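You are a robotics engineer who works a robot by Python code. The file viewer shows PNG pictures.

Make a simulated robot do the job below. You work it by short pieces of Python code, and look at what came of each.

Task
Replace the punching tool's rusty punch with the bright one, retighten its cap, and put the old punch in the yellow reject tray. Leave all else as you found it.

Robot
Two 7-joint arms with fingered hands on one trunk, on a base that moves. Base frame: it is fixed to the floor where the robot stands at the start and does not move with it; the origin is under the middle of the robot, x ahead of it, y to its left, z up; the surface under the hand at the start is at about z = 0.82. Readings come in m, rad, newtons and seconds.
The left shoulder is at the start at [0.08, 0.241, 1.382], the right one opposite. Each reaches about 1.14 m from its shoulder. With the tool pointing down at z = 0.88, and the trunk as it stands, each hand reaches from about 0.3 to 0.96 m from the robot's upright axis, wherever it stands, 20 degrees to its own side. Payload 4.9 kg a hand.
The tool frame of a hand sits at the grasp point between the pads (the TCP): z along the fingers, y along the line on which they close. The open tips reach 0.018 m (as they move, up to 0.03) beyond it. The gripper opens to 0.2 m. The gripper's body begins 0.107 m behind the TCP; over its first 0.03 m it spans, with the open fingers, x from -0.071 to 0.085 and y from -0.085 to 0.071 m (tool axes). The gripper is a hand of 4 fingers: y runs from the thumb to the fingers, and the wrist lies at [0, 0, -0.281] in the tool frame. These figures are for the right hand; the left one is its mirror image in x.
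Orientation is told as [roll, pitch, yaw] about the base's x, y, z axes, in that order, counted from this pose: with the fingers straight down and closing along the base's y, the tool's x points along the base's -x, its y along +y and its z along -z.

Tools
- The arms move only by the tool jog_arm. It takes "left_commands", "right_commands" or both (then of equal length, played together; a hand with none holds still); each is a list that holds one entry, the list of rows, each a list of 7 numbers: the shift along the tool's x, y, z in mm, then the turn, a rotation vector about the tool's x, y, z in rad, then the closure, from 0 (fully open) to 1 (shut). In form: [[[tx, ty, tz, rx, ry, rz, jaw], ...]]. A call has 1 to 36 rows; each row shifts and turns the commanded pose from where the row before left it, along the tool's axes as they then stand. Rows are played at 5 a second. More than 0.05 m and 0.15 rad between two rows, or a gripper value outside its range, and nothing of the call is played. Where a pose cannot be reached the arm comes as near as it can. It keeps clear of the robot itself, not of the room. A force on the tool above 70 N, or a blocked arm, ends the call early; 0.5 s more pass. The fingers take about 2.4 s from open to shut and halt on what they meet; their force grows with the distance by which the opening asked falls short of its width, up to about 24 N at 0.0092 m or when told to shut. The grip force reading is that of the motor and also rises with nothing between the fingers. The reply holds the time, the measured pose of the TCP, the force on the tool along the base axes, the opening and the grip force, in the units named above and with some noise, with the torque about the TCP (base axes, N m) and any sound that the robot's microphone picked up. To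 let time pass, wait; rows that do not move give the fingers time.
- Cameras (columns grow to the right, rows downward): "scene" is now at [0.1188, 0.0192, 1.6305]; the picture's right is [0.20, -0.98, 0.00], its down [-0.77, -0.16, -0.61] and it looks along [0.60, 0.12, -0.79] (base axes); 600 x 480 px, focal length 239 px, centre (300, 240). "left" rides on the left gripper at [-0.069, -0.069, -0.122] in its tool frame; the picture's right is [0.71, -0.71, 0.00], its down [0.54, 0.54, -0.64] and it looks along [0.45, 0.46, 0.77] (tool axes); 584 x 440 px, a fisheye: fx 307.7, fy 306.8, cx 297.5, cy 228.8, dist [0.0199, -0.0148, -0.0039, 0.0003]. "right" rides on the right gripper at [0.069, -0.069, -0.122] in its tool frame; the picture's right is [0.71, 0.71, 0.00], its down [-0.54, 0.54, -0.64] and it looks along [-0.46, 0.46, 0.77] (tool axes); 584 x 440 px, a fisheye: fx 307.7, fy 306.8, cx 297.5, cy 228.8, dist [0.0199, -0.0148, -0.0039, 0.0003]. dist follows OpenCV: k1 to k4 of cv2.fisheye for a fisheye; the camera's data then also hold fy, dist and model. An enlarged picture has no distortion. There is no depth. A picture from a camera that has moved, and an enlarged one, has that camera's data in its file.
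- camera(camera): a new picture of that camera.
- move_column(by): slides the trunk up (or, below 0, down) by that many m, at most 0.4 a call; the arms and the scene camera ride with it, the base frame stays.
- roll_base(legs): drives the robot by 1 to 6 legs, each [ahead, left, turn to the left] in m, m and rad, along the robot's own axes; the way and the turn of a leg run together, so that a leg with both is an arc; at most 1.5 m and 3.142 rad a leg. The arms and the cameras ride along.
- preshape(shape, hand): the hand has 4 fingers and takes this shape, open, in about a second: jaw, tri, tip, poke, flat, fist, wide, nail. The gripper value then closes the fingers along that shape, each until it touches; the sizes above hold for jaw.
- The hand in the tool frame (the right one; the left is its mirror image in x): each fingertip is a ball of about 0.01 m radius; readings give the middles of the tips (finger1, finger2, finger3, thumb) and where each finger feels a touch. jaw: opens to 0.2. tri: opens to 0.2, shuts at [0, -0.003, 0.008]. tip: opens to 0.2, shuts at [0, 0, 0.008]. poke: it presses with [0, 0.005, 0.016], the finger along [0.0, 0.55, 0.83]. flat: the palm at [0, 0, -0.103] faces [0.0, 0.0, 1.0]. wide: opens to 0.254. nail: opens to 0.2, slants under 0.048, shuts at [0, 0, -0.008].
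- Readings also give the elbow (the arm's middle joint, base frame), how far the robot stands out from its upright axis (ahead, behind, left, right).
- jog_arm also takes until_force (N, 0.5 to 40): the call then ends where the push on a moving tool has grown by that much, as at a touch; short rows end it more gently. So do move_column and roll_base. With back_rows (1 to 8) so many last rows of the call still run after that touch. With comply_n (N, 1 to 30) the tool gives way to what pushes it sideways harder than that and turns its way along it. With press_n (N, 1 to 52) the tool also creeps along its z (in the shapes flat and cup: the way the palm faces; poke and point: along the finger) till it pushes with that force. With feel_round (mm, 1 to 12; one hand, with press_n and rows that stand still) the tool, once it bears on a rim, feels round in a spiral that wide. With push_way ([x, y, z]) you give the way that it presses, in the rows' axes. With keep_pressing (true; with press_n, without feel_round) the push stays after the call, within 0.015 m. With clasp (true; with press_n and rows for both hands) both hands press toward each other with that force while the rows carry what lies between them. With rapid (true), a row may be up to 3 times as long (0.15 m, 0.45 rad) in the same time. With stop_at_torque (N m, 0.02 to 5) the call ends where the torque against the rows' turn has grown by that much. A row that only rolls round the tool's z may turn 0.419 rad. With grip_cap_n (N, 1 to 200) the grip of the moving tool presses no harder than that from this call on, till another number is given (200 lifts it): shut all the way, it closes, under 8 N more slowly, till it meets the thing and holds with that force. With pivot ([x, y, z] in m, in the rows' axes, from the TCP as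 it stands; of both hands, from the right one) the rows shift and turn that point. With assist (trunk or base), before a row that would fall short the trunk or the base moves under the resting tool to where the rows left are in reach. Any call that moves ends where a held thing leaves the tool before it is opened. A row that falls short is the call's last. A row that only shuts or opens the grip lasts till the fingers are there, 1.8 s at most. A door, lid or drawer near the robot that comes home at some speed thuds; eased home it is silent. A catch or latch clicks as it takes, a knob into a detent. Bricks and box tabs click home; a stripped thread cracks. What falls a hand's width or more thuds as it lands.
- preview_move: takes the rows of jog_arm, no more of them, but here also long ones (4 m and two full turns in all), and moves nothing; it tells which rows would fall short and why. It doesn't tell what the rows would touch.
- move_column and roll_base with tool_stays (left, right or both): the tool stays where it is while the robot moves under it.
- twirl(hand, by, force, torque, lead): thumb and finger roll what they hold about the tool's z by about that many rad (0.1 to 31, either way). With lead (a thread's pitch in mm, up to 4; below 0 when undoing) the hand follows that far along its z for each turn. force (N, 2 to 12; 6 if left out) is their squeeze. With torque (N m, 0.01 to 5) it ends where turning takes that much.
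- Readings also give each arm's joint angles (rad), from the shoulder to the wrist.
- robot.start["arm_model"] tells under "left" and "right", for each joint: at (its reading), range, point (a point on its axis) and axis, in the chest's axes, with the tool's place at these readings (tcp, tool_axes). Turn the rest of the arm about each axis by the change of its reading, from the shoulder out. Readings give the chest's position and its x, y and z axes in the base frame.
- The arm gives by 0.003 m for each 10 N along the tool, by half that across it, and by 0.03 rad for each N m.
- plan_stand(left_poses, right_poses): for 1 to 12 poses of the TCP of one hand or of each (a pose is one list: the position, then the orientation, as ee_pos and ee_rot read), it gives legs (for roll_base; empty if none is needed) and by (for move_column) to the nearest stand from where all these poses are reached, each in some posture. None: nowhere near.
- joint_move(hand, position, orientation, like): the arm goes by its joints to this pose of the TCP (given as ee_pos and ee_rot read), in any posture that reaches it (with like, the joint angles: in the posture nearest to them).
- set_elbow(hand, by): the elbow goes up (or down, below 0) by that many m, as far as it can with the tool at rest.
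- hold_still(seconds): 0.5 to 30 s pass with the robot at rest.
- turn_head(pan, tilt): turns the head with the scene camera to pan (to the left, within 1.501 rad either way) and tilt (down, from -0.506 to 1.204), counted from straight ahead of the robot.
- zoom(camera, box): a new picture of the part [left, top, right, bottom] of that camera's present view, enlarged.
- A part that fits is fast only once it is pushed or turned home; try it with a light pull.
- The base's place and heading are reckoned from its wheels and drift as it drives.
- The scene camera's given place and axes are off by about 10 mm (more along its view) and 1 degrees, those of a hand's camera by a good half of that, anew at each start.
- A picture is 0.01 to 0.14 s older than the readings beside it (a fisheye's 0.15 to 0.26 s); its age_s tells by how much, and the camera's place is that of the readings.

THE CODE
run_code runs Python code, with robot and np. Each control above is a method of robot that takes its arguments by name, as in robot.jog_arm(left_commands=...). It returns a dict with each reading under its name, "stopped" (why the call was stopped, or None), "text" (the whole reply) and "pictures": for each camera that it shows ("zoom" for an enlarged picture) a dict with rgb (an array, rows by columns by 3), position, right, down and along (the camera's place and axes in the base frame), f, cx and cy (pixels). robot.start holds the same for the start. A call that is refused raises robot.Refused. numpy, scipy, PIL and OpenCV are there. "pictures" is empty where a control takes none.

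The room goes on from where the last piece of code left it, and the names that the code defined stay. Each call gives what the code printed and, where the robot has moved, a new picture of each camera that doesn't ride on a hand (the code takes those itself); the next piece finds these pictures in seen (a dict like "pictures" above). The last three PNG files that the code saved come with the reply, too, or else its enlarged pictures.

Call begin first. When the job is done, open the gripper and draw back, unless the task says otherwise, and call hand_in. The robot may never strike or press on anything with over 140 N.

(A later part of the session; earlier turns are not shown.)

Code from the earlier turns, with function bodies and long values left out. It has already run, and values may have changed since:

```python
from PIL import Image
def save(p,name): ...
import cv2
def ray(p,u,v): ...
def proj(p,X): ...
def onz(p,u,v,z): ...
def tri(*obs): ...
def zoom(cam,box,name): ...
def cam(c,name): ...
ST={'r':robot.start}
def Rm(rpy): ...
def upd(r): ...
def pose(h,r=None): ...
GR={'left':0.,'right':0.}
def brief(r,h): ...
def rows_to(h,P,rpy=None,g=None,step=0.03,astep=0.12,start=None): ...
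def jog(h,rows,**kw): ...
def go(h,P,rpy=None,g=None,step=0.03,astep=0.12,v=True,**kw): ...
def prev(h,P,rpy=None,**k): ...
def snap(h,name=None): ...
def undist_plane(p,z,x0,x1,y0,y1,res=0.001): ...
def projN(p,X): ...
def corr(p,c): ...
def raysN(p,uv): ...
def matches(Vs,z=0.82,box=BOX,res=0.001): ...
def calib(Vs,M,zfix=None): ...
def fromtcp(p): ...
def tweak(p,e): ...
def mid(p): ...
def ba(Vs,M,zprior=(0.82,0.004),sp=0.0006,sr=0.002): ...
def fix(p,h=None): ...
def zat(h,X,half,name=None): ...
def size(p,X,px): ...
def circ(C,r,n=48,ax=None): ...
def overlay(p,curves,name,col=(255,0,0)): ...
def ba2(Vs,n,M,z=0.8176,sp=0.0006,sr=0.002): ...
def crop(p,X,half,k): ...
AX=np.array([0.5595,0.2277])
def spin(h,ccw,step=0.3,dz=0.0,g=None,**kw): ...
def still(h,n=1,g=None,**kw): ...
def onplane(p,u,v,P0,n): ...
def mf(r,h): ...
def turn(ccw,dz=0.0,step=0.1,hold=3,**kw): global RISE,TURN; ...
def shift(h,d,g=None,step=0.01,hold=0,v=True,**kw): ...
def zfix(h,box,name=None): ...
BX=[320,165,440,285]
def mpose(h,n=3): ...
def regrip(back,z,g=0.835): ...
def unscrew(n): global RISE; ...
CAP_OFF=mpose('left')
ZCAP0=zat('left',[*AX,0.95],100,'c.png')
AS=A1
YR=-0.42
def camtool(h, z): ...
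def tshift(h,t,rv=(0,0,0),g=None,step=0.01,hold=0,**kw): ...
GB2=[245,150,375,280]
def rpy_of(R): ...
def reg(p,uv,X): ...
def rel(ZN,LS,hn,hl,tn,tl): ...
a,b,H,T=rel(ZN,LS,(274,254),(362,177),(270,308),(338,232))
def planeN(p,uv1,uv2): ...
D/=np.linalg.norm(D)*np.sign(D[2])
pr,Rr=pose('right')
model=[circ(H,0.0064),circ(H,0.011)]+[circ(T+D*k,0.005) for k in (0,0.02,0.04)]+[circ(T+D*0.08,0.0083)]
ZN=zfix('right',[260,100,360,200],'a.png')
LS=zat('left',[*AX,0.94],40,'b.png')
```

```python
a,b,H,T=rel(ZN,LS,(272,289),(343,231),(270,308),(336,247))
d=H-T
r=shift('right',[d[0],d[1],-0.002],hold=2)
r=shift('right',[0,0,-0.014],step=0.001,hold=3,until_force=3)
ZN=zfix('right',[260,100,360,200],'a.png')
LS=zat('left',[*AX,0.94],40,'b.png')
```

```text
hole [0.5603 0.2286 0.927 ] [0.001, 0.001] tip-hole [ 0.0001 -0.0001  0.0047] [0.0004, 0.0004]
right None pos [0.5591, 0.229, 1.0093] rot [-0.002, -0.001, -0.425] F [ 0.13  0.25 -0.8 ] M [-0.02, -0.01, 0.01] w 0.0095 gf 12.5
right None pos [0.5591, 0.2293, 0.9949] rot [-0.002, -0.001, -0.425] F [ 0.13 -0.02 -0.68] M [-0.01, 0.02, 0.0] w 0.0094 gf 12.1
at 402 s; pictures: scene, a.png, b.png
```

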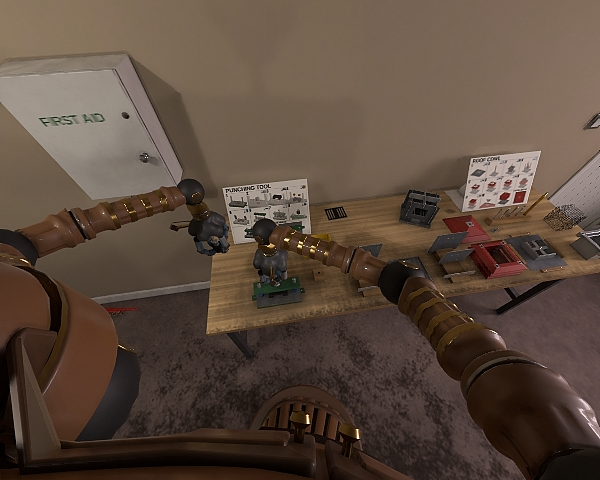

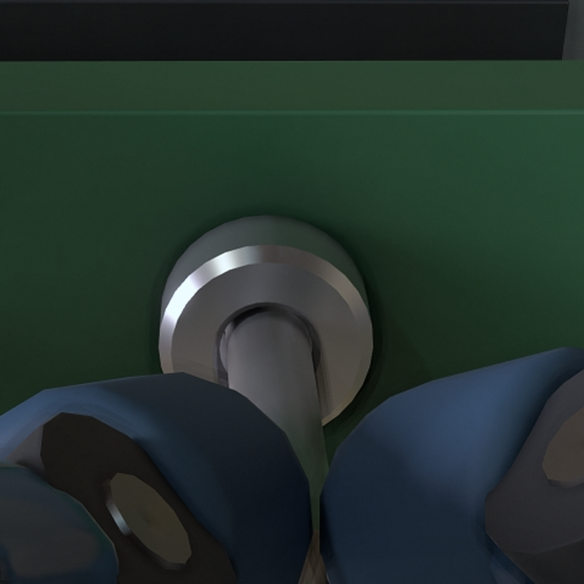

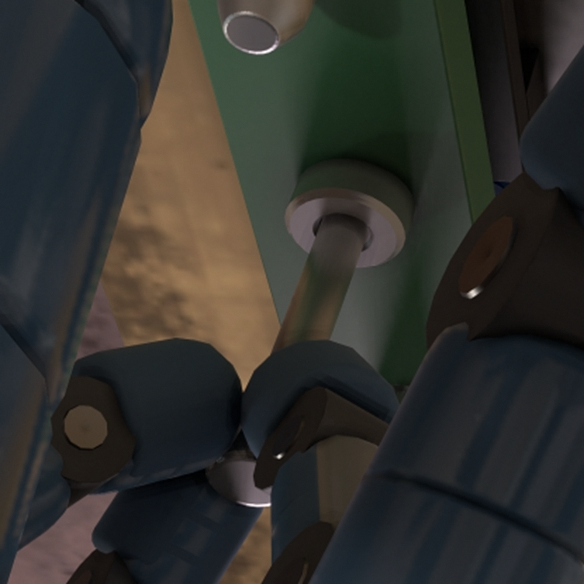

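```python
for i in range(3):
    r=shift('right',[0,0,-0.014],step=0.002,hold=3,until_force=3)
    if r['stopped']: break
else:
    r=shift('right',[0,0,-0.012],step=0.001,hold=3,until_force=3)
r=still('right',3); print(mf(r,'right'))
zfix('right',GB2,'a.png')
LS=zat('left',[*AX,0.94],40,'b.png')
```

```text
right None pos [0.5585, 0.2292, 0.981] rot [-0.002, -0.001, -0.425] F [-0.23  0.29 -0.79] M [0.01, 0.0, -0.04] w 0.0094 gf 11.9
right None pos [0.5593, 0.2295, 0.9667] rot [-0.003, -0.001, -0.425] F [-0.11 -1.09 -0.61] M [-0.02, -0.02, -0.02] w 0.0095 gf 12.0
right None pos [0.5591, 0.2288, 0.9533] rot [-0.003, -0.001, -0.425] F [ 0.06 -1.83 -0.09] M [-0.07, 0.03, 0.04] w 0.0098 gf 12.1
right stopped in row 11 (right hand): the force on the tool changed by as much as was asked; the commanded pose now lies on the row's line, as far along as the tool got pos [0.5582, 0.2285, 0.9446] rot [-0.002, -0.002, -0.425] F [0.9 0.2 1.4] M [-0.03, -0.04, 0.01] w 0.0097 gf 11.8
right t 412.9 stop None pos [0.5585, 0.2288, 0.9447] rot [-0.003, -0.002, -0.425] F [-0.4, -2.0, 0.3] M [-0.06, -0.04, -0.03] w 0.0097 gf 12.4 q [-0.119, 0.876, -1.415, 1.213, 0.866, -1.457, 0.171]
[ 0.63 -2.01  1.07]
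at 413 s; pictures: scene, a.png, b.png
```

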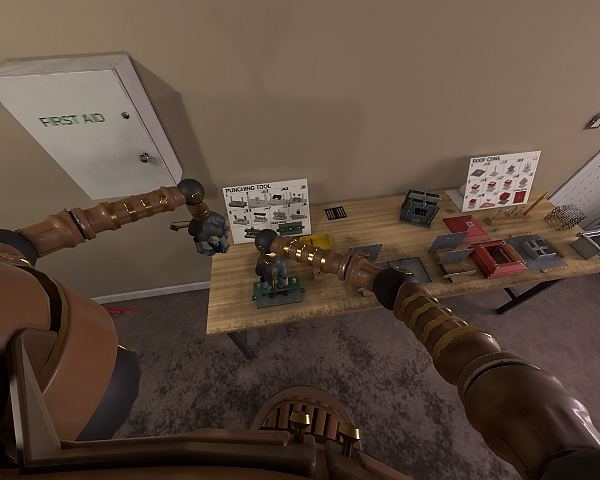

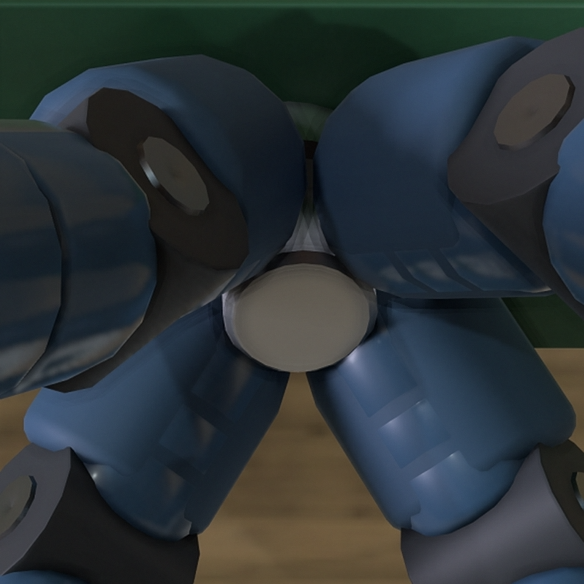

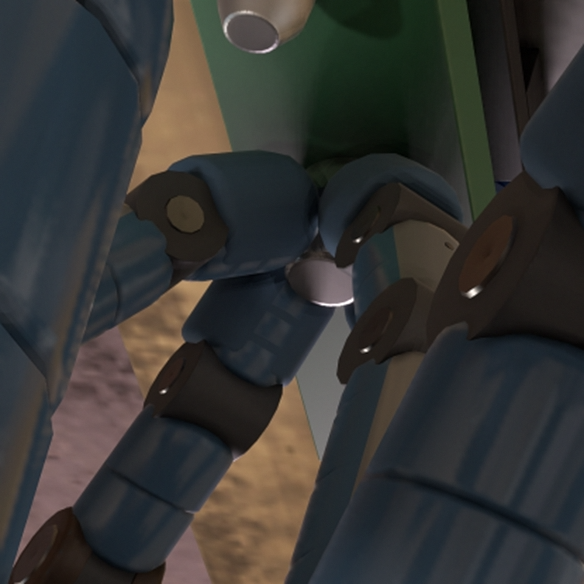

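```python
r=jog('right',[[0,0,0,0,0,0,g] for g in (0.92,0.88,0.83,0.83,0.83)])
r=tshift('right',[0,0,-0.076],step=0.012,hold=2)
ZP2=zat('right',[*AX,0.93],55,'a.png')
LS=zat('left',[*AX,0.94],40,'b.png')
r=go('right',[0.53,0.0,1.06],[0,0,0],g=0.0)
r=go('right',[0.521,-0.019,1.0005],[0.503,0,-0.007],step=0.015,astep=0.08)
r=still('right',3)
A2=zfix('right',BX)
Image.fromarray((255*(np.hstack([AS['rgb'],A2['rgb']])/255.)**0.7).astype(np.uint8)).save('c.png')
```

```text
right None pos [0.5592, 0.2298, 1.021] rot [-0.002, -0.001, -0.425] F [-0.23 -0.07  0.05] M [-0.02, 0.02, 0.01] w 0.0326 gf 0.0
right t 420.1 stop None pos [0.5288, -0.0029, 1.0583] rot [-0.002, -0.001, 0.002] F [-0.9, -0.7, -0.1] M [-0.03, 0.0, 0.02] w 0.1999 gf 0.1 q [0.574, 0.932, -1.681, 1.934, 0.929, -1.698, -0.22]
right t 422.2 stop None pos [0.5232, -0.0162, 1.0027] rot [0.503, -0.001, 0.0] F [-0.3, -0.2, -0.1] M [0.03, -0.03, -0.01] w 0.1999 gf 0.2 q [1.049, 0.763, -1.862, 1.934, 1.012, -1.225, -0.634]
right t 424.0 stop None pos [0.5229, -0.0173, 1.0008] rot [0.503, -0.001, 0.0] F [0.3, 0.0, 0.3] M [-0.01, 0.03, 0.0] w 0.1999 gf 0.0 q [1.049, 0.761, -1.864, 1.929, 1.012, -1.222, -0.635]
at 424 s; pictures: scene, a.png, b.png, c.png
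```

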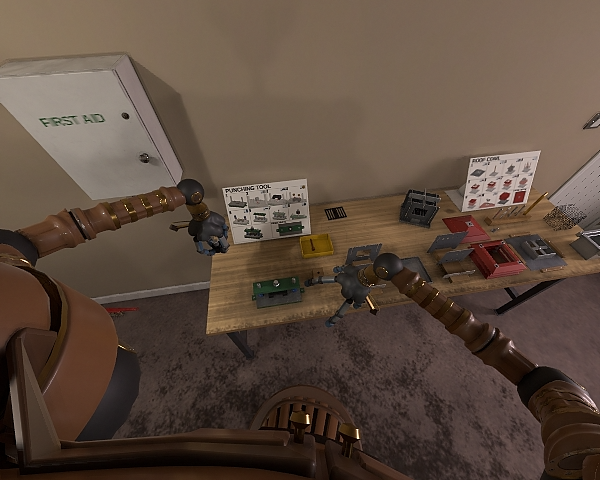

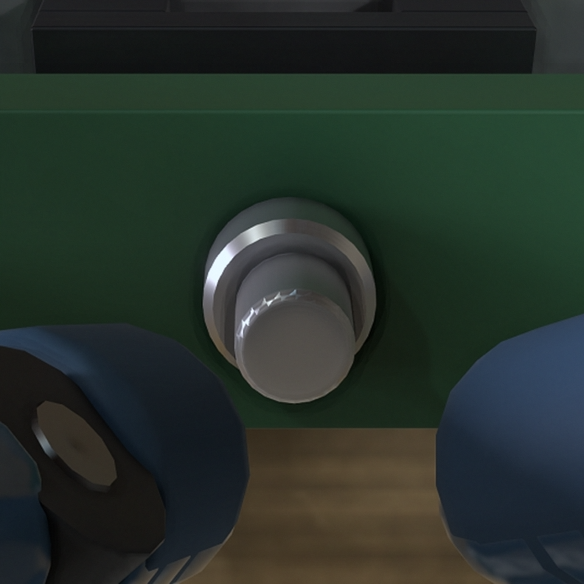

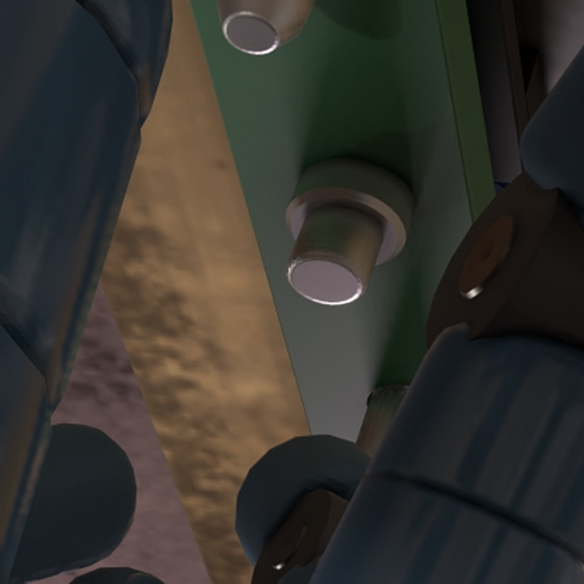

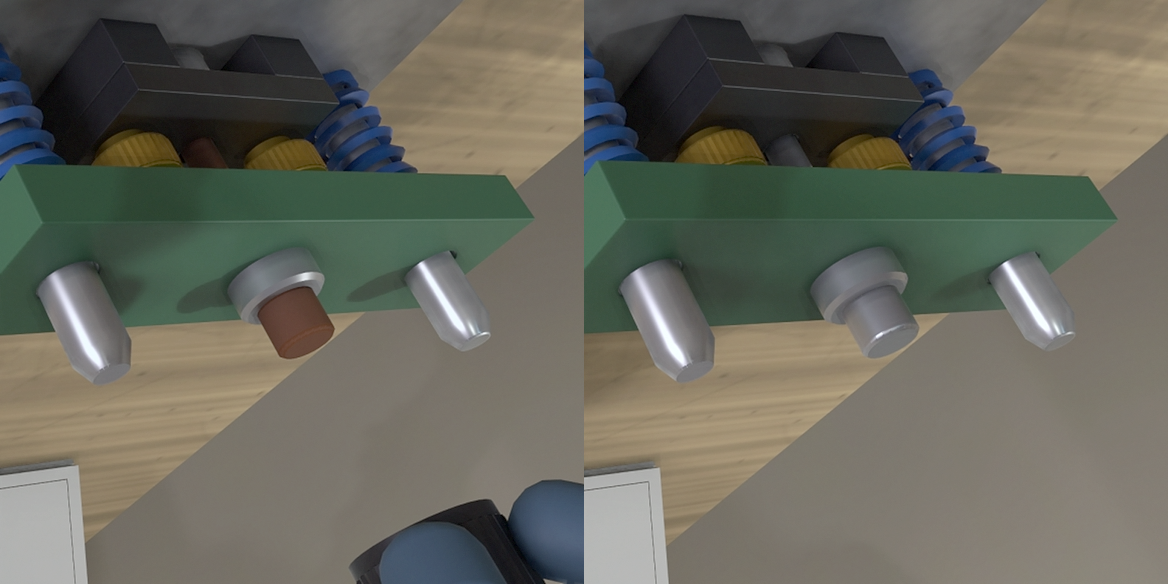

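```python
spin('left',(2*np.pi-0.241)-2.792,step=0.2)
r=go('left',[*CAP_OFF[0][:2],1.06],CAP_OFF[1],step=0.02)
r=go('left',[*CAP_OFF[0][:2],0.985],CAP_OFF[1],step=0.012,until_force=5)
print(mpose('left')); print(ST['r']['left_fingertips'])
z=robot.zoom(camera='left',box=[190,130,390,330])['pictures']['zoom']; ZCAP1=fix(z,'left')
print({k:ZCAP0[k] for k in('f','cx','cy')},{k:ZCAP1[k] for k in('f','cx','cy')})
Hm=np.array([[ZCAP0['f']/ZCAP1['f'],0,ZCAP0['cx']-ZCAP1['cx']*ZCAP0['f']/ZCAP1['f']],[0,ZCAP0['f']/ZCAP1['f'],ZCAP0['cy']-ZCAP1['cy']*ZCAP0['f']/ZCAP1['f']]])
w=cv2.warpAffine(ZCAP1['rgb'],Hm,(584,584))
Image.fromarray((255*(np.hstack([ZCAP0['rgb'],w])/255.)**0.6).astype(np.uint8)).save('a.png')
A3=zfix('right',[320,185,440,305],'b.png')
```

```text
left t 427.9 stop None pos [0.5999, 0.4712, 1.0783] rot [-0.011, -0.001, -0.242] F [0.9, 0.0, -1.5] M [0.02, 0.02, -0.01] w 0.0393 gf 16.7 q [1.353, 0.946, -1.534, 1.777, 0.97, -1.716, 1.695]
left t 431.2 stop None pos [0.5568, 0.2289, 1.0599] rot [-0.005, 0.002, -0.244] F [0.4, -0.3, -2.7] M [0.03, -0.02, 0.01] w 0.0393 gf 16.7 q [1.108, 0.859, -1.689, 2.011, 0.876, -1.766, 2.199]
left t 435.4 stop None pos [0.5609, 0.2291, 0.9864] rot [-0.005, 0.002, -0.244] F [-0.2, 0.6, -1.7] M [-0.06, 0.01, 0.0] w 0.0394 gf 17.0 q [1.133, 0.808, -1.782, 1.89, 0.791, -1.639, 2.138]
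(array([0.5612, 0.2293, 0.9863]), array([ 0.001,  0.007, -0.238]))
[[-0.0254, -0.0011, 0.0055], [0.0004, 0.0262, 0.0063], [0.0268, 0.0001, 0.0066], [0.0007, -0.0263, 0.006]]
{'f': 828.4, 'cx': 324.5, 'cy': 303.7} {'f': 830.4, 'cx': 315.0, 'cy': 288.1}
at 438 s; pictures: scene, a.png, b.png
```

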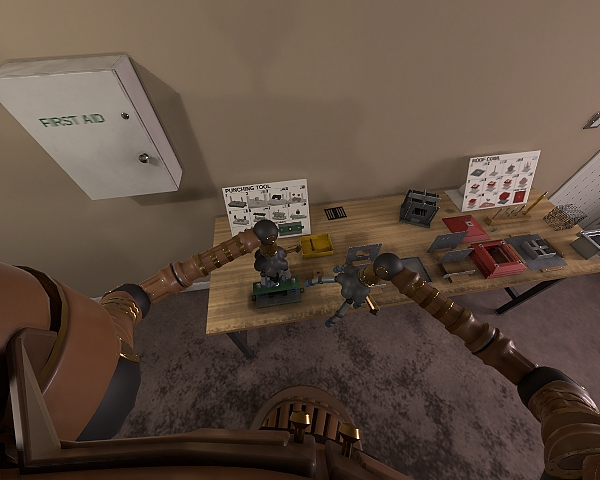

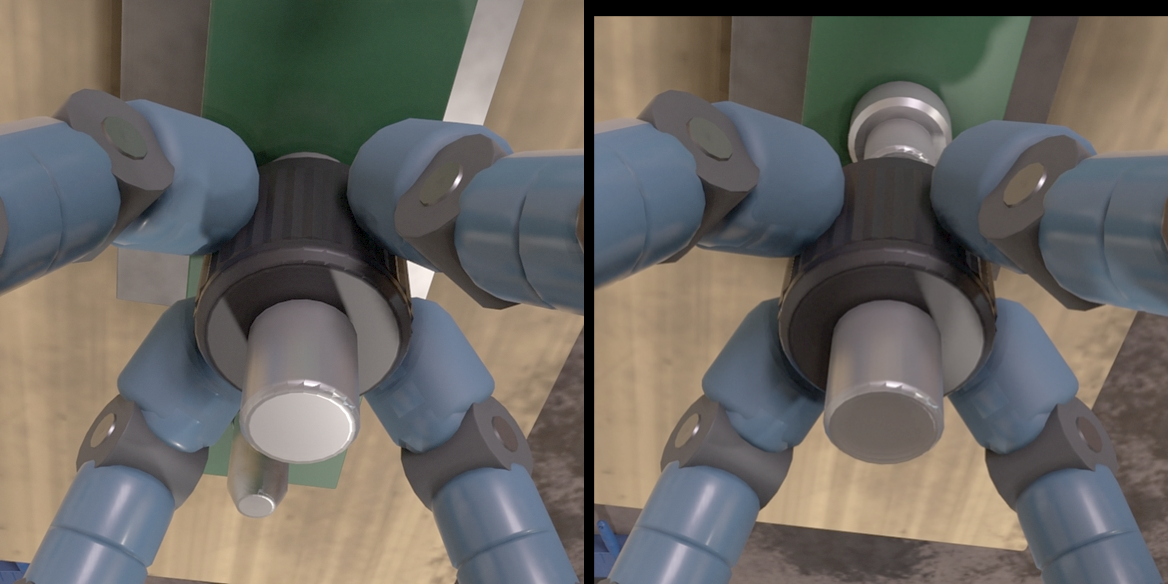

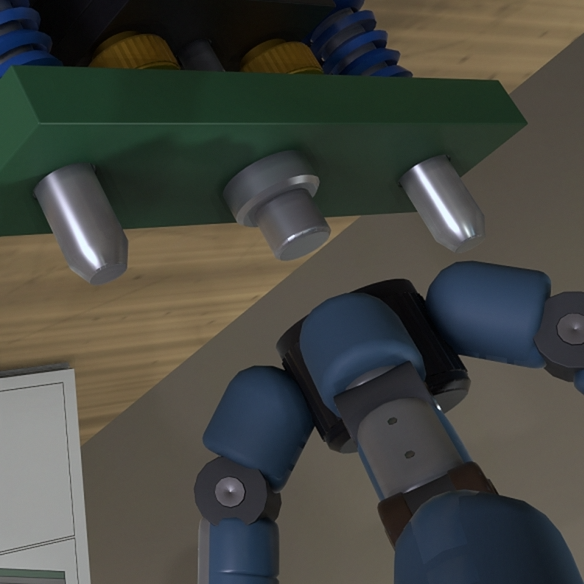

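```python
zt=camtool('left',ZCAP0); zt['rgb']=w
pl,Rl=pose('left'); dzn=pl[2]-0.9265
N=onz(zt,315.5,141,dzn); print('neck in tool',N)
S=onz(zt,301,424,-0.0295); print('shank top',S,size(zt,S,119))
Bd=onz(zt,304,331,-0.0065); print('body top',Bd,size(zt,Bd,218))
model=[circ(N,0.0125),circ(N+[0,0,0.0085],0.0125),circ(N-[0,0,0.0155],0.0083),circ(S+[0,0,0.001],0.010),circ([*S[:2],-0.0075],0.010),circ([*S[:2],-0.006],0.02),circ([*S[:2],0.0225],0.02)]
im=overlay(crop(zt,[0,0,0],230,2),model,None)
Image.fromarray((255*(im/255.)**0.6).astype(np.uint8)).save('a.png')
print('offset in base',Rl@np.r_[N[:2]-S[:2],0])
```

```text
neck in tool [-0.0005 -0.0037  0.0598]
shank top [ 0.0016 -0.0001 -0.0295] 0.019923112705341976
body top [ 0.0013 -0.0003 -0.0065] 0.04108806629692547
offset in base [ 0.0013 -0.004  -0.    ]
at 438 s; pictures: a.png
```

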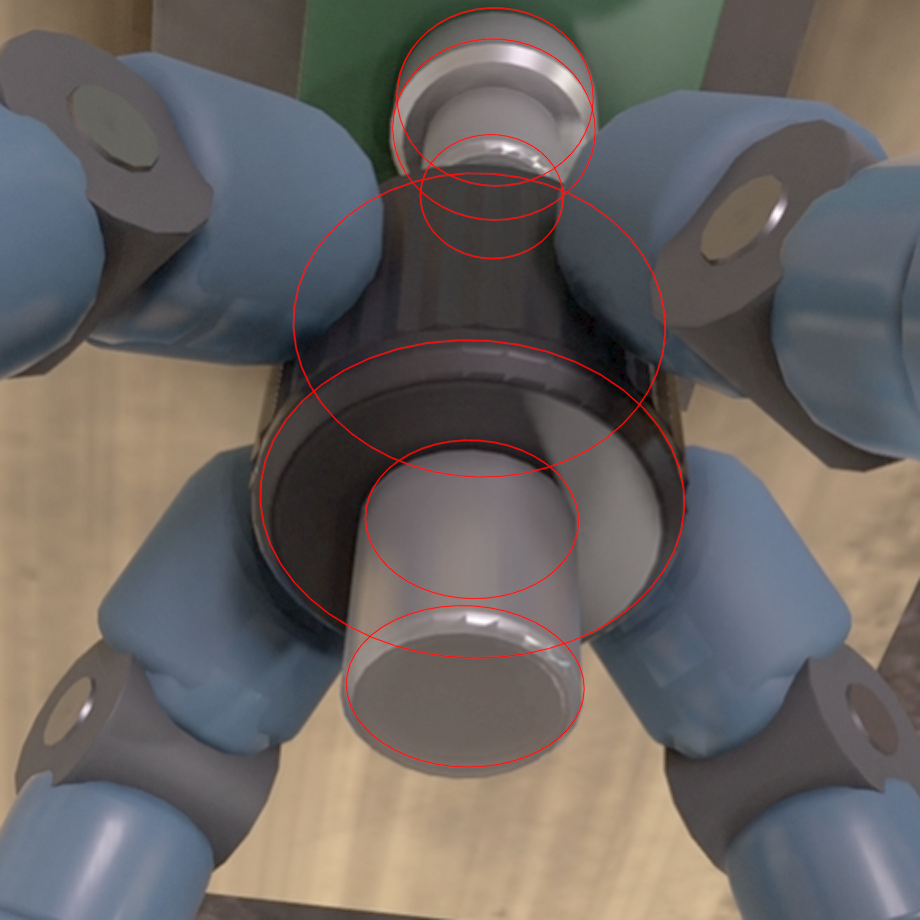

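```python
AREL=np.array(Image.open('b.png'))  # placeholder, replaced below
r=shift('left',[-0.001,-0.0012,-0.015],step=0.004,hold=2,until_force=3)
r=shift('left',[0,0,-0.017],step=0.002,hold=3,until_force=3)
def lview(name):
    z=fix(robot.zoom(camera='left',box=[187,124,387,324])['pictures']['zoom'],'left'); k=ZCAP0['f']/z['f']
    w=cv2.warpAffine(z['rgb'],np.array([[k,0,ZCAP0['cx']-z['cx']*k],[0,k,ZCAP0['cy']-z['cy']*k]]),(584,584))
    Image.fromarray((255*(np.hstack([ZCAP0['rgb'],w])/255.)**0.6).astype(np.uint8)).save(name); return w
w=lview('a.png')
A3=zfix('right',BX,'b.png')
```

```text
left None pos [0.5613, 0.228, 0.969] rot [0.001, 0.007, -0.238] F [ 0.15  0.12 -2.68] M [0.03, -0.01, -0.01] w 0.0389 gf 15.9
left None pos [0.5583, 0.2268, 0.954] rot [0.001, 0.007, -0.238] F [ 0.24 -0.19 -2.41] M [0.0, 0.0, 0.03] w 0.0389 gf 15.4
at 442 s; pictures: scene, a.png, b.png
```

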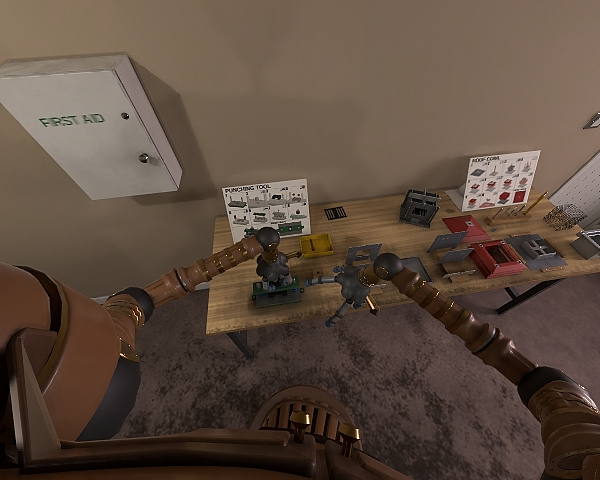

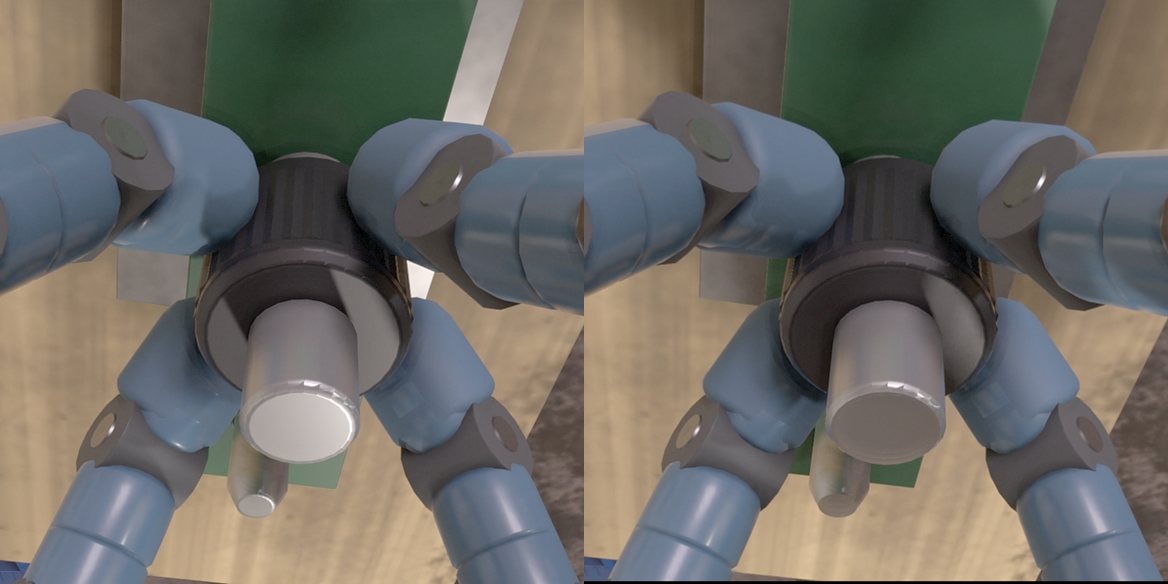

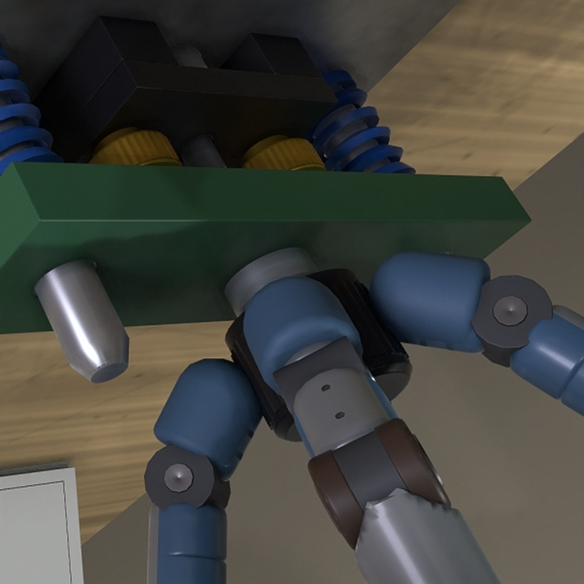

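```python
r=tshift('left',[0,0.0009,0.0005],hold=3)
w=lview('a.png')
r=shift('left',[0,0,-0.012],step=0.0008,hold=3,until_force=4)
r=still('left',4); print(mf(r,'left'))
A3=zfix('right',BX,'b.png')
```

```text
left None pos [0.5594, 0.2275, 0.9525] rot [0.001, 0.007, -0.238] F [ 0.08 -0.02 -2.18] M [0.02, 0.02, -0.02] w 0.0389 gf 16.0
left stopped in row 11 (left hand): the force on the tool changed by as much as was asked; the commanded pose now lies on the row's line, as far along as the tool got pos [0.5619, 0.228, 0.9457] rot [0.0, 0.007, -0.238] F [ 0.5  0.  -1.4] M [0.0, 0.03, 0.01] w 0.0394 gf 16.2
left t 447.5 stop None pos [0.562, 0.228, 0.9457] rot [0.0, 0.007, -0.238] F [-0.9, -0.5, -0.3] M [-0.03, 0.03, -0.05] w 0.0392 gf 16.1 q [1.127, 0.777, -1.82, 1.815, 0.747, -1.58, 2.124]
[ 0.07 -0.6  -1.2 ]
at 447 s; pictures: scene, a.png, b.png
```

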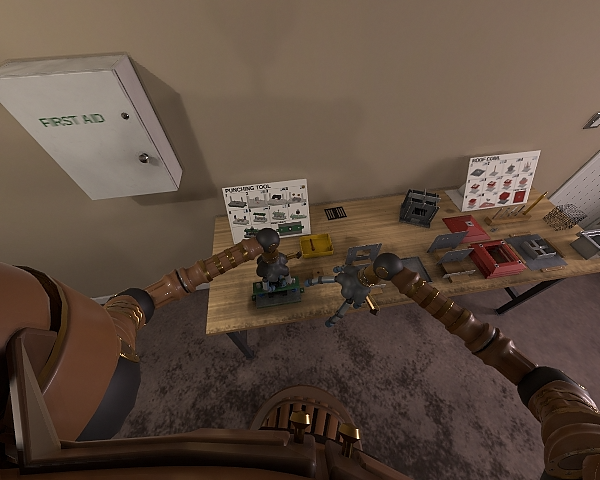

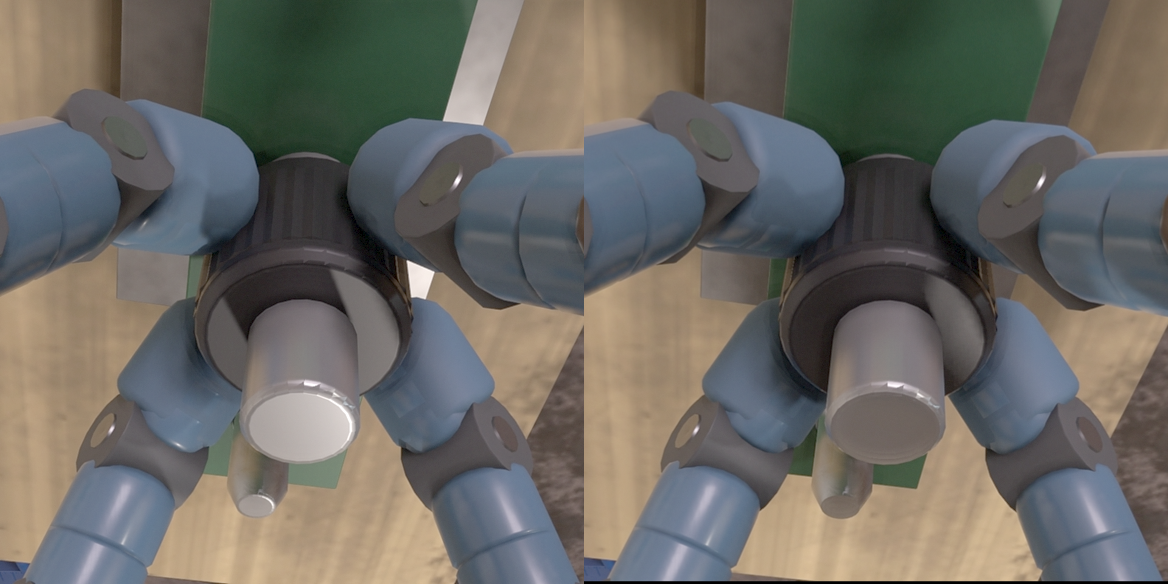

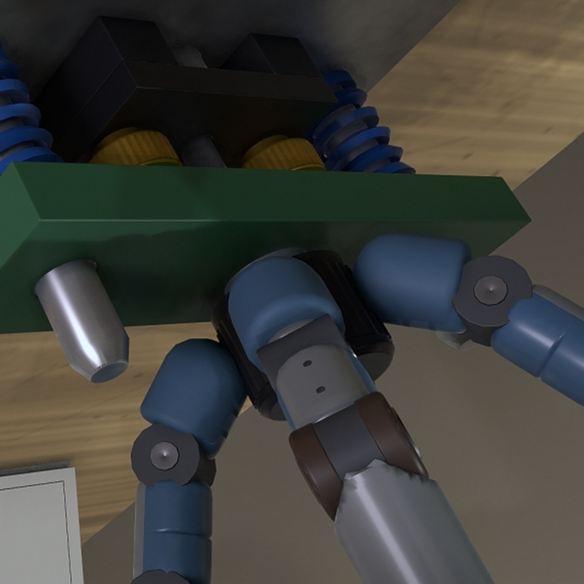

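```python
CW=0.0
def screw(a,step=0.15,**kw):
    global CW
    n=int(np.ceil(a/step)); g=GR['left']; y0=ST['r']['left_ee_rot'][2]
    r=jog('left',[[0,0,0,0,0,a/n,g]]*n+[[0,0,0,0,0,0,g]]*3,**kw)
    d=(y0-r['left_ee_rot'][2]+0.5)%(2*np.pi)-0.5; CW+=d
    std=('clock','left_','right_','left joints','right joints','trunk','robot x','stands out','chest','head pan')
    print(f'CW {CW:.2f}',r['stopped'],'pos',r['left_ee_pos'],'rot',r['left_ee_rot'],'F',mf(r,'left'),'M',r['left_moment'],'gf',r['left_grip_force'],'q7',r['left_joint angles'][6],[l for l in r['text'].split('\n') if not l.startswith(std)])
    return r
for i in range(4):
    r=screw(1.0,press_n=3,stop_at_torque=0.25)
    if r['stopped'] or np.linalg.norm(mf(r,'left'))>12: break
A3=zfix('right',BX,'b.png')
```

```text
CW 1.00 None pos [0.5618, 0.2277, 0.9453] rot [-0.001, 0.002, -1.24] F [-0.13 -3.68  0.32] M [-0.04, 0.0, 0.07] gf 16.0 q7 1.274 []
CW 2.01 None pos [0.5613, 0.2275, 0.9446] rot [0.003, 0.001, -2.244] F [-0.62 -2.63  0.02] M [0.01, 0.0, -0.01] gf 17.0 q7 0.393 []
CW 3.00 None pos [0.5611, 0.2277, 0.9444] rot [0.001, -0.002, 3.042] F [-1.68 -1.1   0.1 ] M [-0.03, -0.02, 0.03] gf 15.8 q7 -0.506 []
CW 4.00 None pos [0.5608, 0.2273, 0.944] rot [0.003, 0.002, 2.044] F [-1.48 -0.25  0.89] M [-0.04, -0.01, 0.02] gf 16.7 q7 -1.422 []
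at 457 s; pictures: scene, b.png
```

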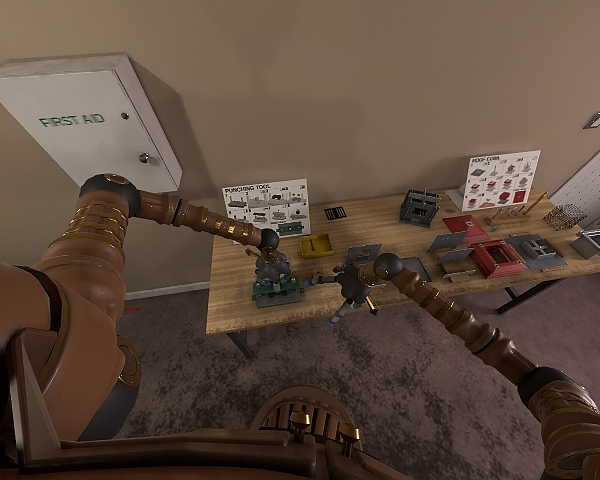

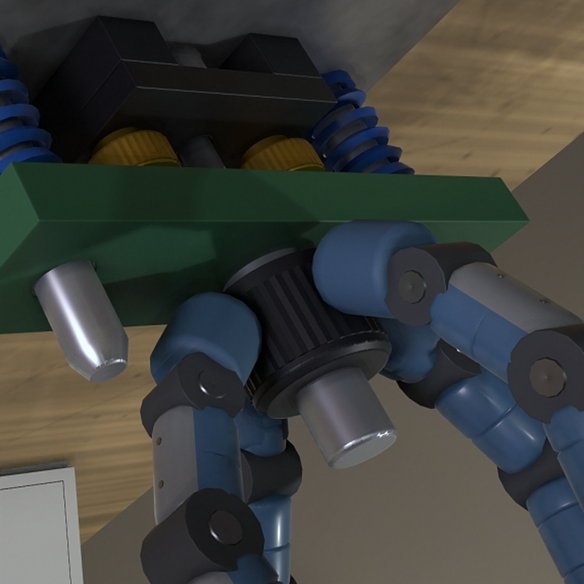

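```python
r=screw(0.9,press_n=3,stop_at_torque=0.25)
r=shift('left',[0,0,0.002],step=0.001,hold=4)
r=shift('left',[0,0,0.0015],step=0.001,hold=4)
A3=zfix('right',BX,'b.png')
r=shift('left',[0,0,-0.003],step=0.001,hold=4)
```

```text
CW 4.91 None pos [0.5612, 0.2274, 0.9439] rot [-0.001, 0.004, 1.14] F [-0.73  0.   -0.09] M [-0.04, 0.01, 0.01] gf 15.6 q7 -2.258 []
left None pos [0.5612, 0.2275, 0.9443] rot [-0.001, 0.004, 1.14] F [-0.58 -0.58 -6.12] M [-0.02, 0.02, 0.05] w 0.0392 gf 15.8
left None pos [0.5603, 0.2283, 0.9457] rot [-0.001, 0.002, 1.14] F [ 0.79 -0.93 -7.34] M [-0.02, -0.03, 0.01] w 0.0392 gf 16.0
left None pos [0.5598, 0.2275, 0.945] rot [-0.001, 0.004, 1.14] F [-0.48 -0.87 -1.44] M [-0.03, 0.0, 0.01] w 0.0392 gf 15.5
at 465 s; pictures: scene, b.png
```

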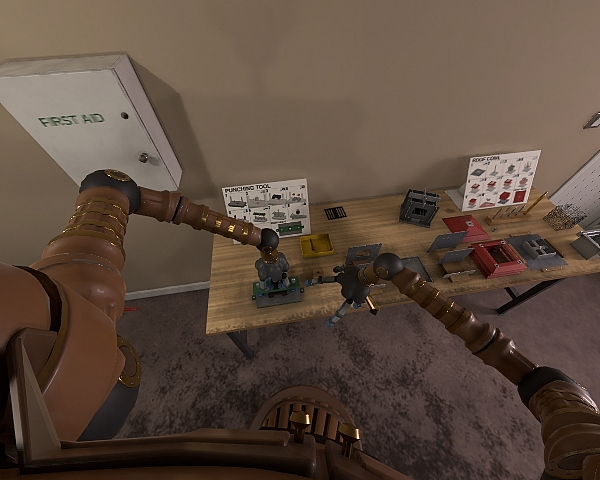

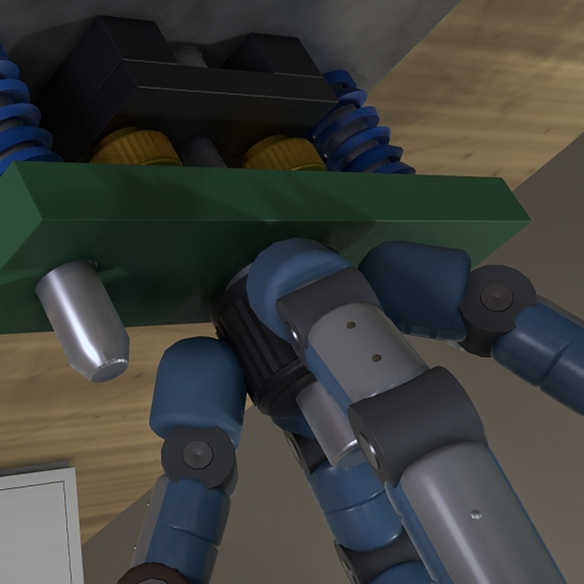

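```python
AXL=np.array([0.5602,0.2275])
def regrip2(back,z,g=0.835):
    jog('left',[[0,0,0,0,0,0,0.70]]*4)
    shift('left',[0,0,0.02],v=False)
    n=int(np.ceil(back/0.3)); jog('left',[[0,0,0,0,0,-back/n,0.70]]*n)
    P,A=mpose('left',1)
    r=go('left',[*AXL,z],[0,0,A[2]],step=0.006,until_force=6)
    if r['stopped']: return None
    A=zfix('right',BX)
    jog('left',[[0,0,0,0,0,0,0.78]]); r=jog('left',[[0,0,0,0,0,0,g]]*5)
    print(' grip',np.round(np.array(r['left_fingertips'])[:,:2].sum(0)/2,4),mf(r,'left'),r['left_grip_force'])
    return A
SIDE=[]
ok=True
for k in range(3):
    A=regrip2(4.8,0.9455-0.001*k)
    if A is None: break
    SIDE.append(A['rgb'])
    for i in range(3):
        r=screw(1.6,step=0.2,press_n=2,stop_at_torque=0.25)
        if r['stopped'] or np.linalg.norm(mf(r,'left'))>12: ok=False; break
    if not ok: break
Image.fromarray((255*(np.hstack(SIDE)/255.)**0.7).astype(np.uint8)).save('a.png')
```

```text
left t 473.1 stop None pos [0.5619, 0.2269, 0.9448] rot [-0.003, -0.002, -0.342] F [-0.8, 0.0, -0.2] M [-0.02, -0.03, -0.01] w 0.0608 gf 0.0 q [1.21, 0.52, -1.662, 1.817, 0.525, -1.731, 1.791]
 grip [0.0007 0.0004] [-0.85  0.9   0.14] 23.5
CW 6.51 None pos [0.5622, 0.2267, 0.945] rot [-0.002, -0.002, -1.949] F [-3.72 -1.27  1.14] M [0.0, 0.07, 0.02] gf 23.6 q7 0.496 []
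CW 8.11 None pos [0.5608, 0.2285, 0.9435] rot [0.0, 0.0, 2.734] F [-3.39  0.72  1.73] M [0.03, 0.07, 0.06] gf 23.7 q7 -0.887 []
CW 9.71 None pos [0.5613, 0.2289, 0.9424] rot [-0.001, -0.002, 1.135] F [-1.36  1.85  1.57] M [0.03, 0.04, 0.05] gf 24.7 q7 -2.328 []
left t 491.5 stop None pos [0.5589, 0.2272, 0.9451] rot [0.002, 0.002, -0.341] F [0.0, 0.0, 0.0] M [0.0, 0.02, -0.01] w 0.0602 gf 0.0 q [1.215, 0.463, -1.621, 1.82, 0.468, -1.77, 1.744]
 grip [-0.0006  0.0003] [ 0.07  0.17 -0.09] 9.2
CW 11.31 None pos [0.5599, 0.2268, 0.9432] rot [-0.001, 0.001, -1.944] F [-0.15  0.32  1.33] M [-0.02, 0.0, 0.03] gf 8.7 q7 0.466 []
CW 12.90 None pos [0.5606, 0.227, 0.943] rot [-0.004, 0.001, 2.746] F [ 1.13 -0.02  1.77] M [0.0, -0.01, 0.02] gf 13.0 q7 -0.894 []
CW 14.51 None pos [0.5604, 0.2267, 0.9426] rot [-0.002, -0.003, 1.14] F [-0.32 -0.85  2.3 ] M [-0.01, 0.02, 0.01] gf 11.1 q7 -2.337 []
left t 511.5 stop None pos [0.5584, 0.227, 0.9443] rot [-0.004, -0.002, -0.343] F [0.6, 0.0, -0.3] M [0.0, 0.02, 0.0] w 0.0592 gf 0.1 q [1.227, 0.415, -1.588, 1.819, 0.429, -1.784, 1.691]
 grip [0.0006 0.0008] [ 0.44 -0.04  0.05] 13.2
CW 16.11 None pos [0.5588, 0.2285, 0.9434] rot [0.0, 0.001, -1.939] F [1.21 0.31 1.8 ] M [-0.01, 0.0, 0.04] gf 14.8 q7 0.436 []
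CW 17.71 None pos [0.5588, 0.2283, 0.9431] rot [0.002, 0.004, 2.736] F [ 3.88 -0.43  1.84] M [-0.01, -0.01, 0.03] gf 14.1 q7 -0.925 []
CW 19.32 None pos [0.5591, 0.2267, 0.9412] rot [-0.004, 0.005, 1.131] F [ 2.58 -2.19  1.96] M [0.0, -0.05, 0.05] gf 13.4 q7 -2.363 []
at 522 s; pictures: scene, a.png
```

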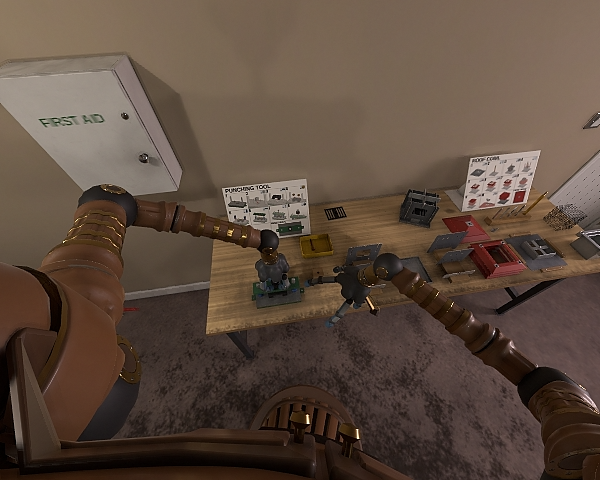

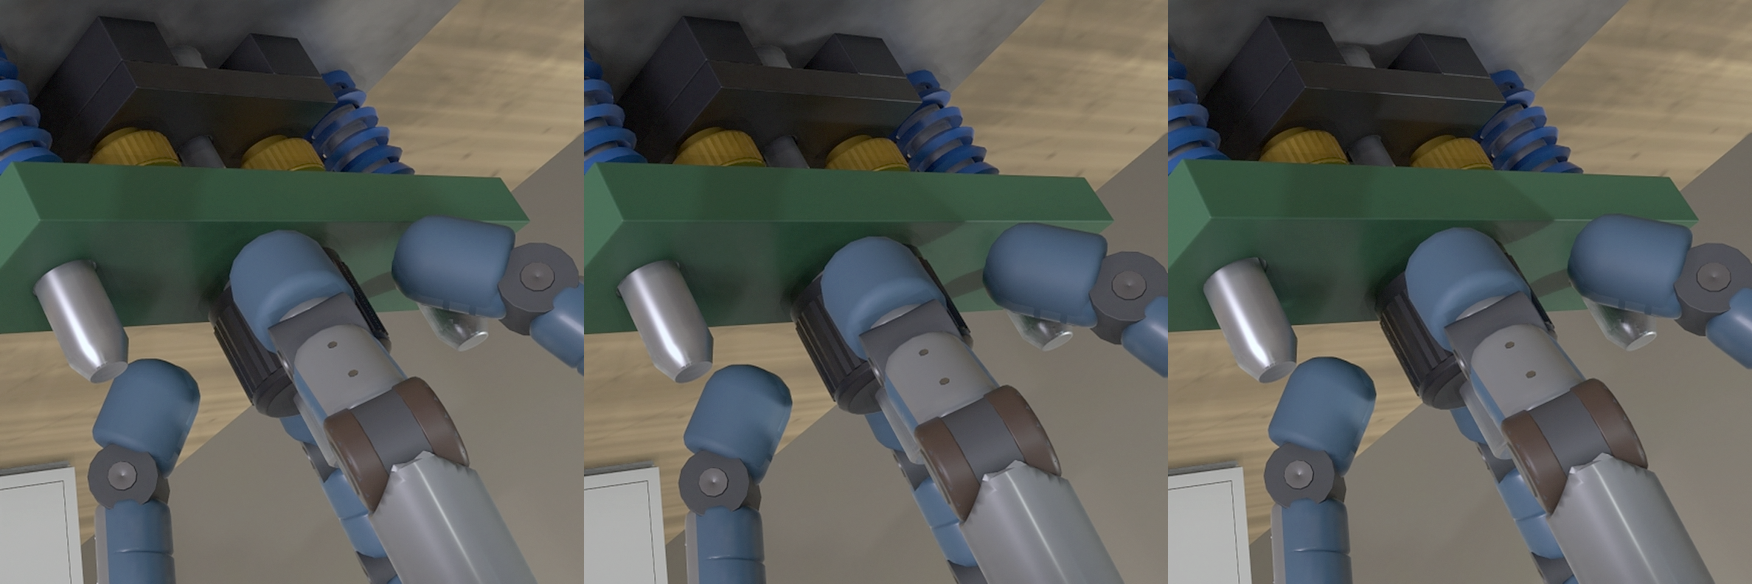

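```python
A=regrip2(4.2,0.9425)
for i in range(3):
    r=screw(1.3,step=0.15,press_n=2,stop_at_torque=0.2)
    if r['stopped'] or np.linalg.norm(mf(r,'left'))>12: break
A=regrip2(3.7,0.942,g=0.92)
A3=zfix('right',BX,'b.png')
```

```text
left t 531.6 stop None pos [0.5619, 0.2288, 0.9419] rot [0.002, -0.004, -0.944] F [0.3, 0.4, -0.1] M [-0.01, -0.01, -0.04] w 0.0603 gf 0.0 q [1.204, 0.539, -1.677, 1.81, 0.539, -1.716, 1.206]
 grip [-0.001  -0.0017] [-0.59  0.07 -0.16] 23.9
CW 20.62 None pos [0.5612, 0.2271, 0.9407] rot [0.001, -0.002, -2.247] F [-1.06 -4.8   1.81] M [0.02, 0.08, 0.03] gf 23.7 q7 0.164 []
CW 21.91 None pos [0.5577, 0.2262, 0.9398] rot [0.002, 0.001, 2.742] F [-5.19 -2.57  1.41] M [0.0, 0.06, 0.02] gf 24.0 q7 -0.937 []
CW 23.22 None pos [0.56, 0.2284, 0.9394] rot [-0.001, 0.004, 1.434] F [-4.94  0.49  2.24] M [-0.02, 0.05, 0.04] gf 24.3 q7 -2.1 []
left t 550.7 stop None pos [0.5588, 0.2268, 0.9418] rot [0.002, -0.002, -1.145] F [0.7, 0.2, -0.6] M [0.02, 0.0, 0.01] w 0.0607 gf 0.0 q [1.204, 0.565, -1.702, 1.817, 0.564, -1.703, 1.033]
 grip [-0.0002  0.0003] [-0.11  0.4   0.15] 24.1
at 554 s; pictures: scene, b.png
```

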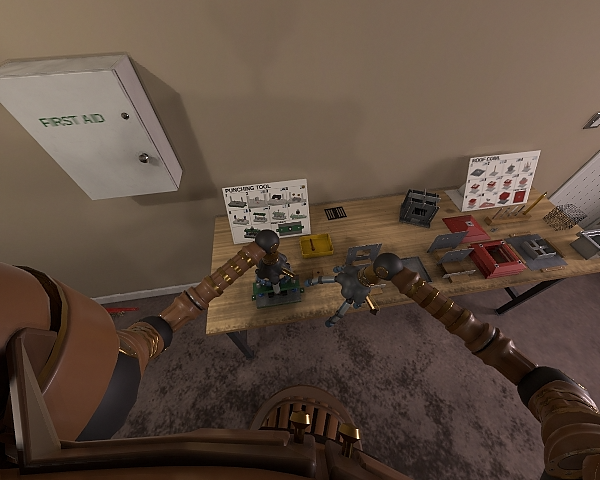

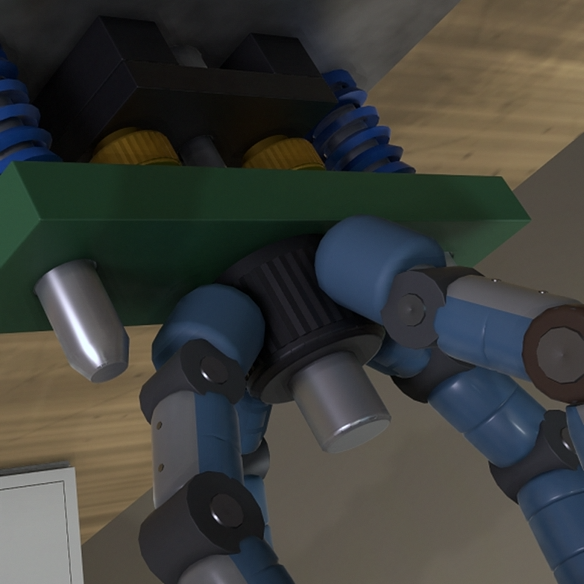

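```python
r=screw(1.0,step=0.1,press_n=2,stop_at_torque=0.2)
for i in range(14):
    if r['stopped'] or abs(r['left_moment'][2])>0.15: break
    r=screw(0.2,step=0.05,stop_at_torque=0.2)
A3=zfix('right',BX,'b.png')
```

```text
CW 24.22 None pos [0.5596, 0.2266, 0.94] rot [0.0, 0.003, -2.145] F [-0.23  0.49  1.36] M [0.03, 0.0, 0.03] gf 23.9 q7 0.241 []
CW 24.41 None pos [0.5601, 0.2266, 0.9404] rot [-0.003, 0.002, -2.339] F [0.01 0.16 2.96] M [0.0, 0.0, 0.03] gf 23.9 q7 0.079 []
CW 24.62 None pos [0.5601, 0.2266, 0.9403] rot [0.001, -0.003, -2.544] F [-0.28 -0.2   2.31] M [0.04, 0.03, 0.04] gf 24.1 q7 -0.096 []
CW 24.81 None pos [0.5599, 0.2265, 0.9402] rot [-0.001, -0.001, -2.74] F [ 1.72 -0.16  2.63] M [0.01, -0.03, 0.02] gf 24.2 q7 -0.26 []
CW 25.01 None pos [0.5601, 0.2267, 0.9402] rot [-0.002, -0.004, -2.938] F [-0.63 -0.41  2.54] M [0.04, -0.01, 0.09] gf 24.1 q7 -0.422 []
CW 25.21 None pos [0.5601, 0.2267, 0.9403] rot [-0.002, -0.004, -3.138] F [-0.66 -0.71 -0.02] M [0.02, -0.02, 0.25] gf 23.7 q7 -0.592 []
at 565 s; pictures: scene, b.png
```

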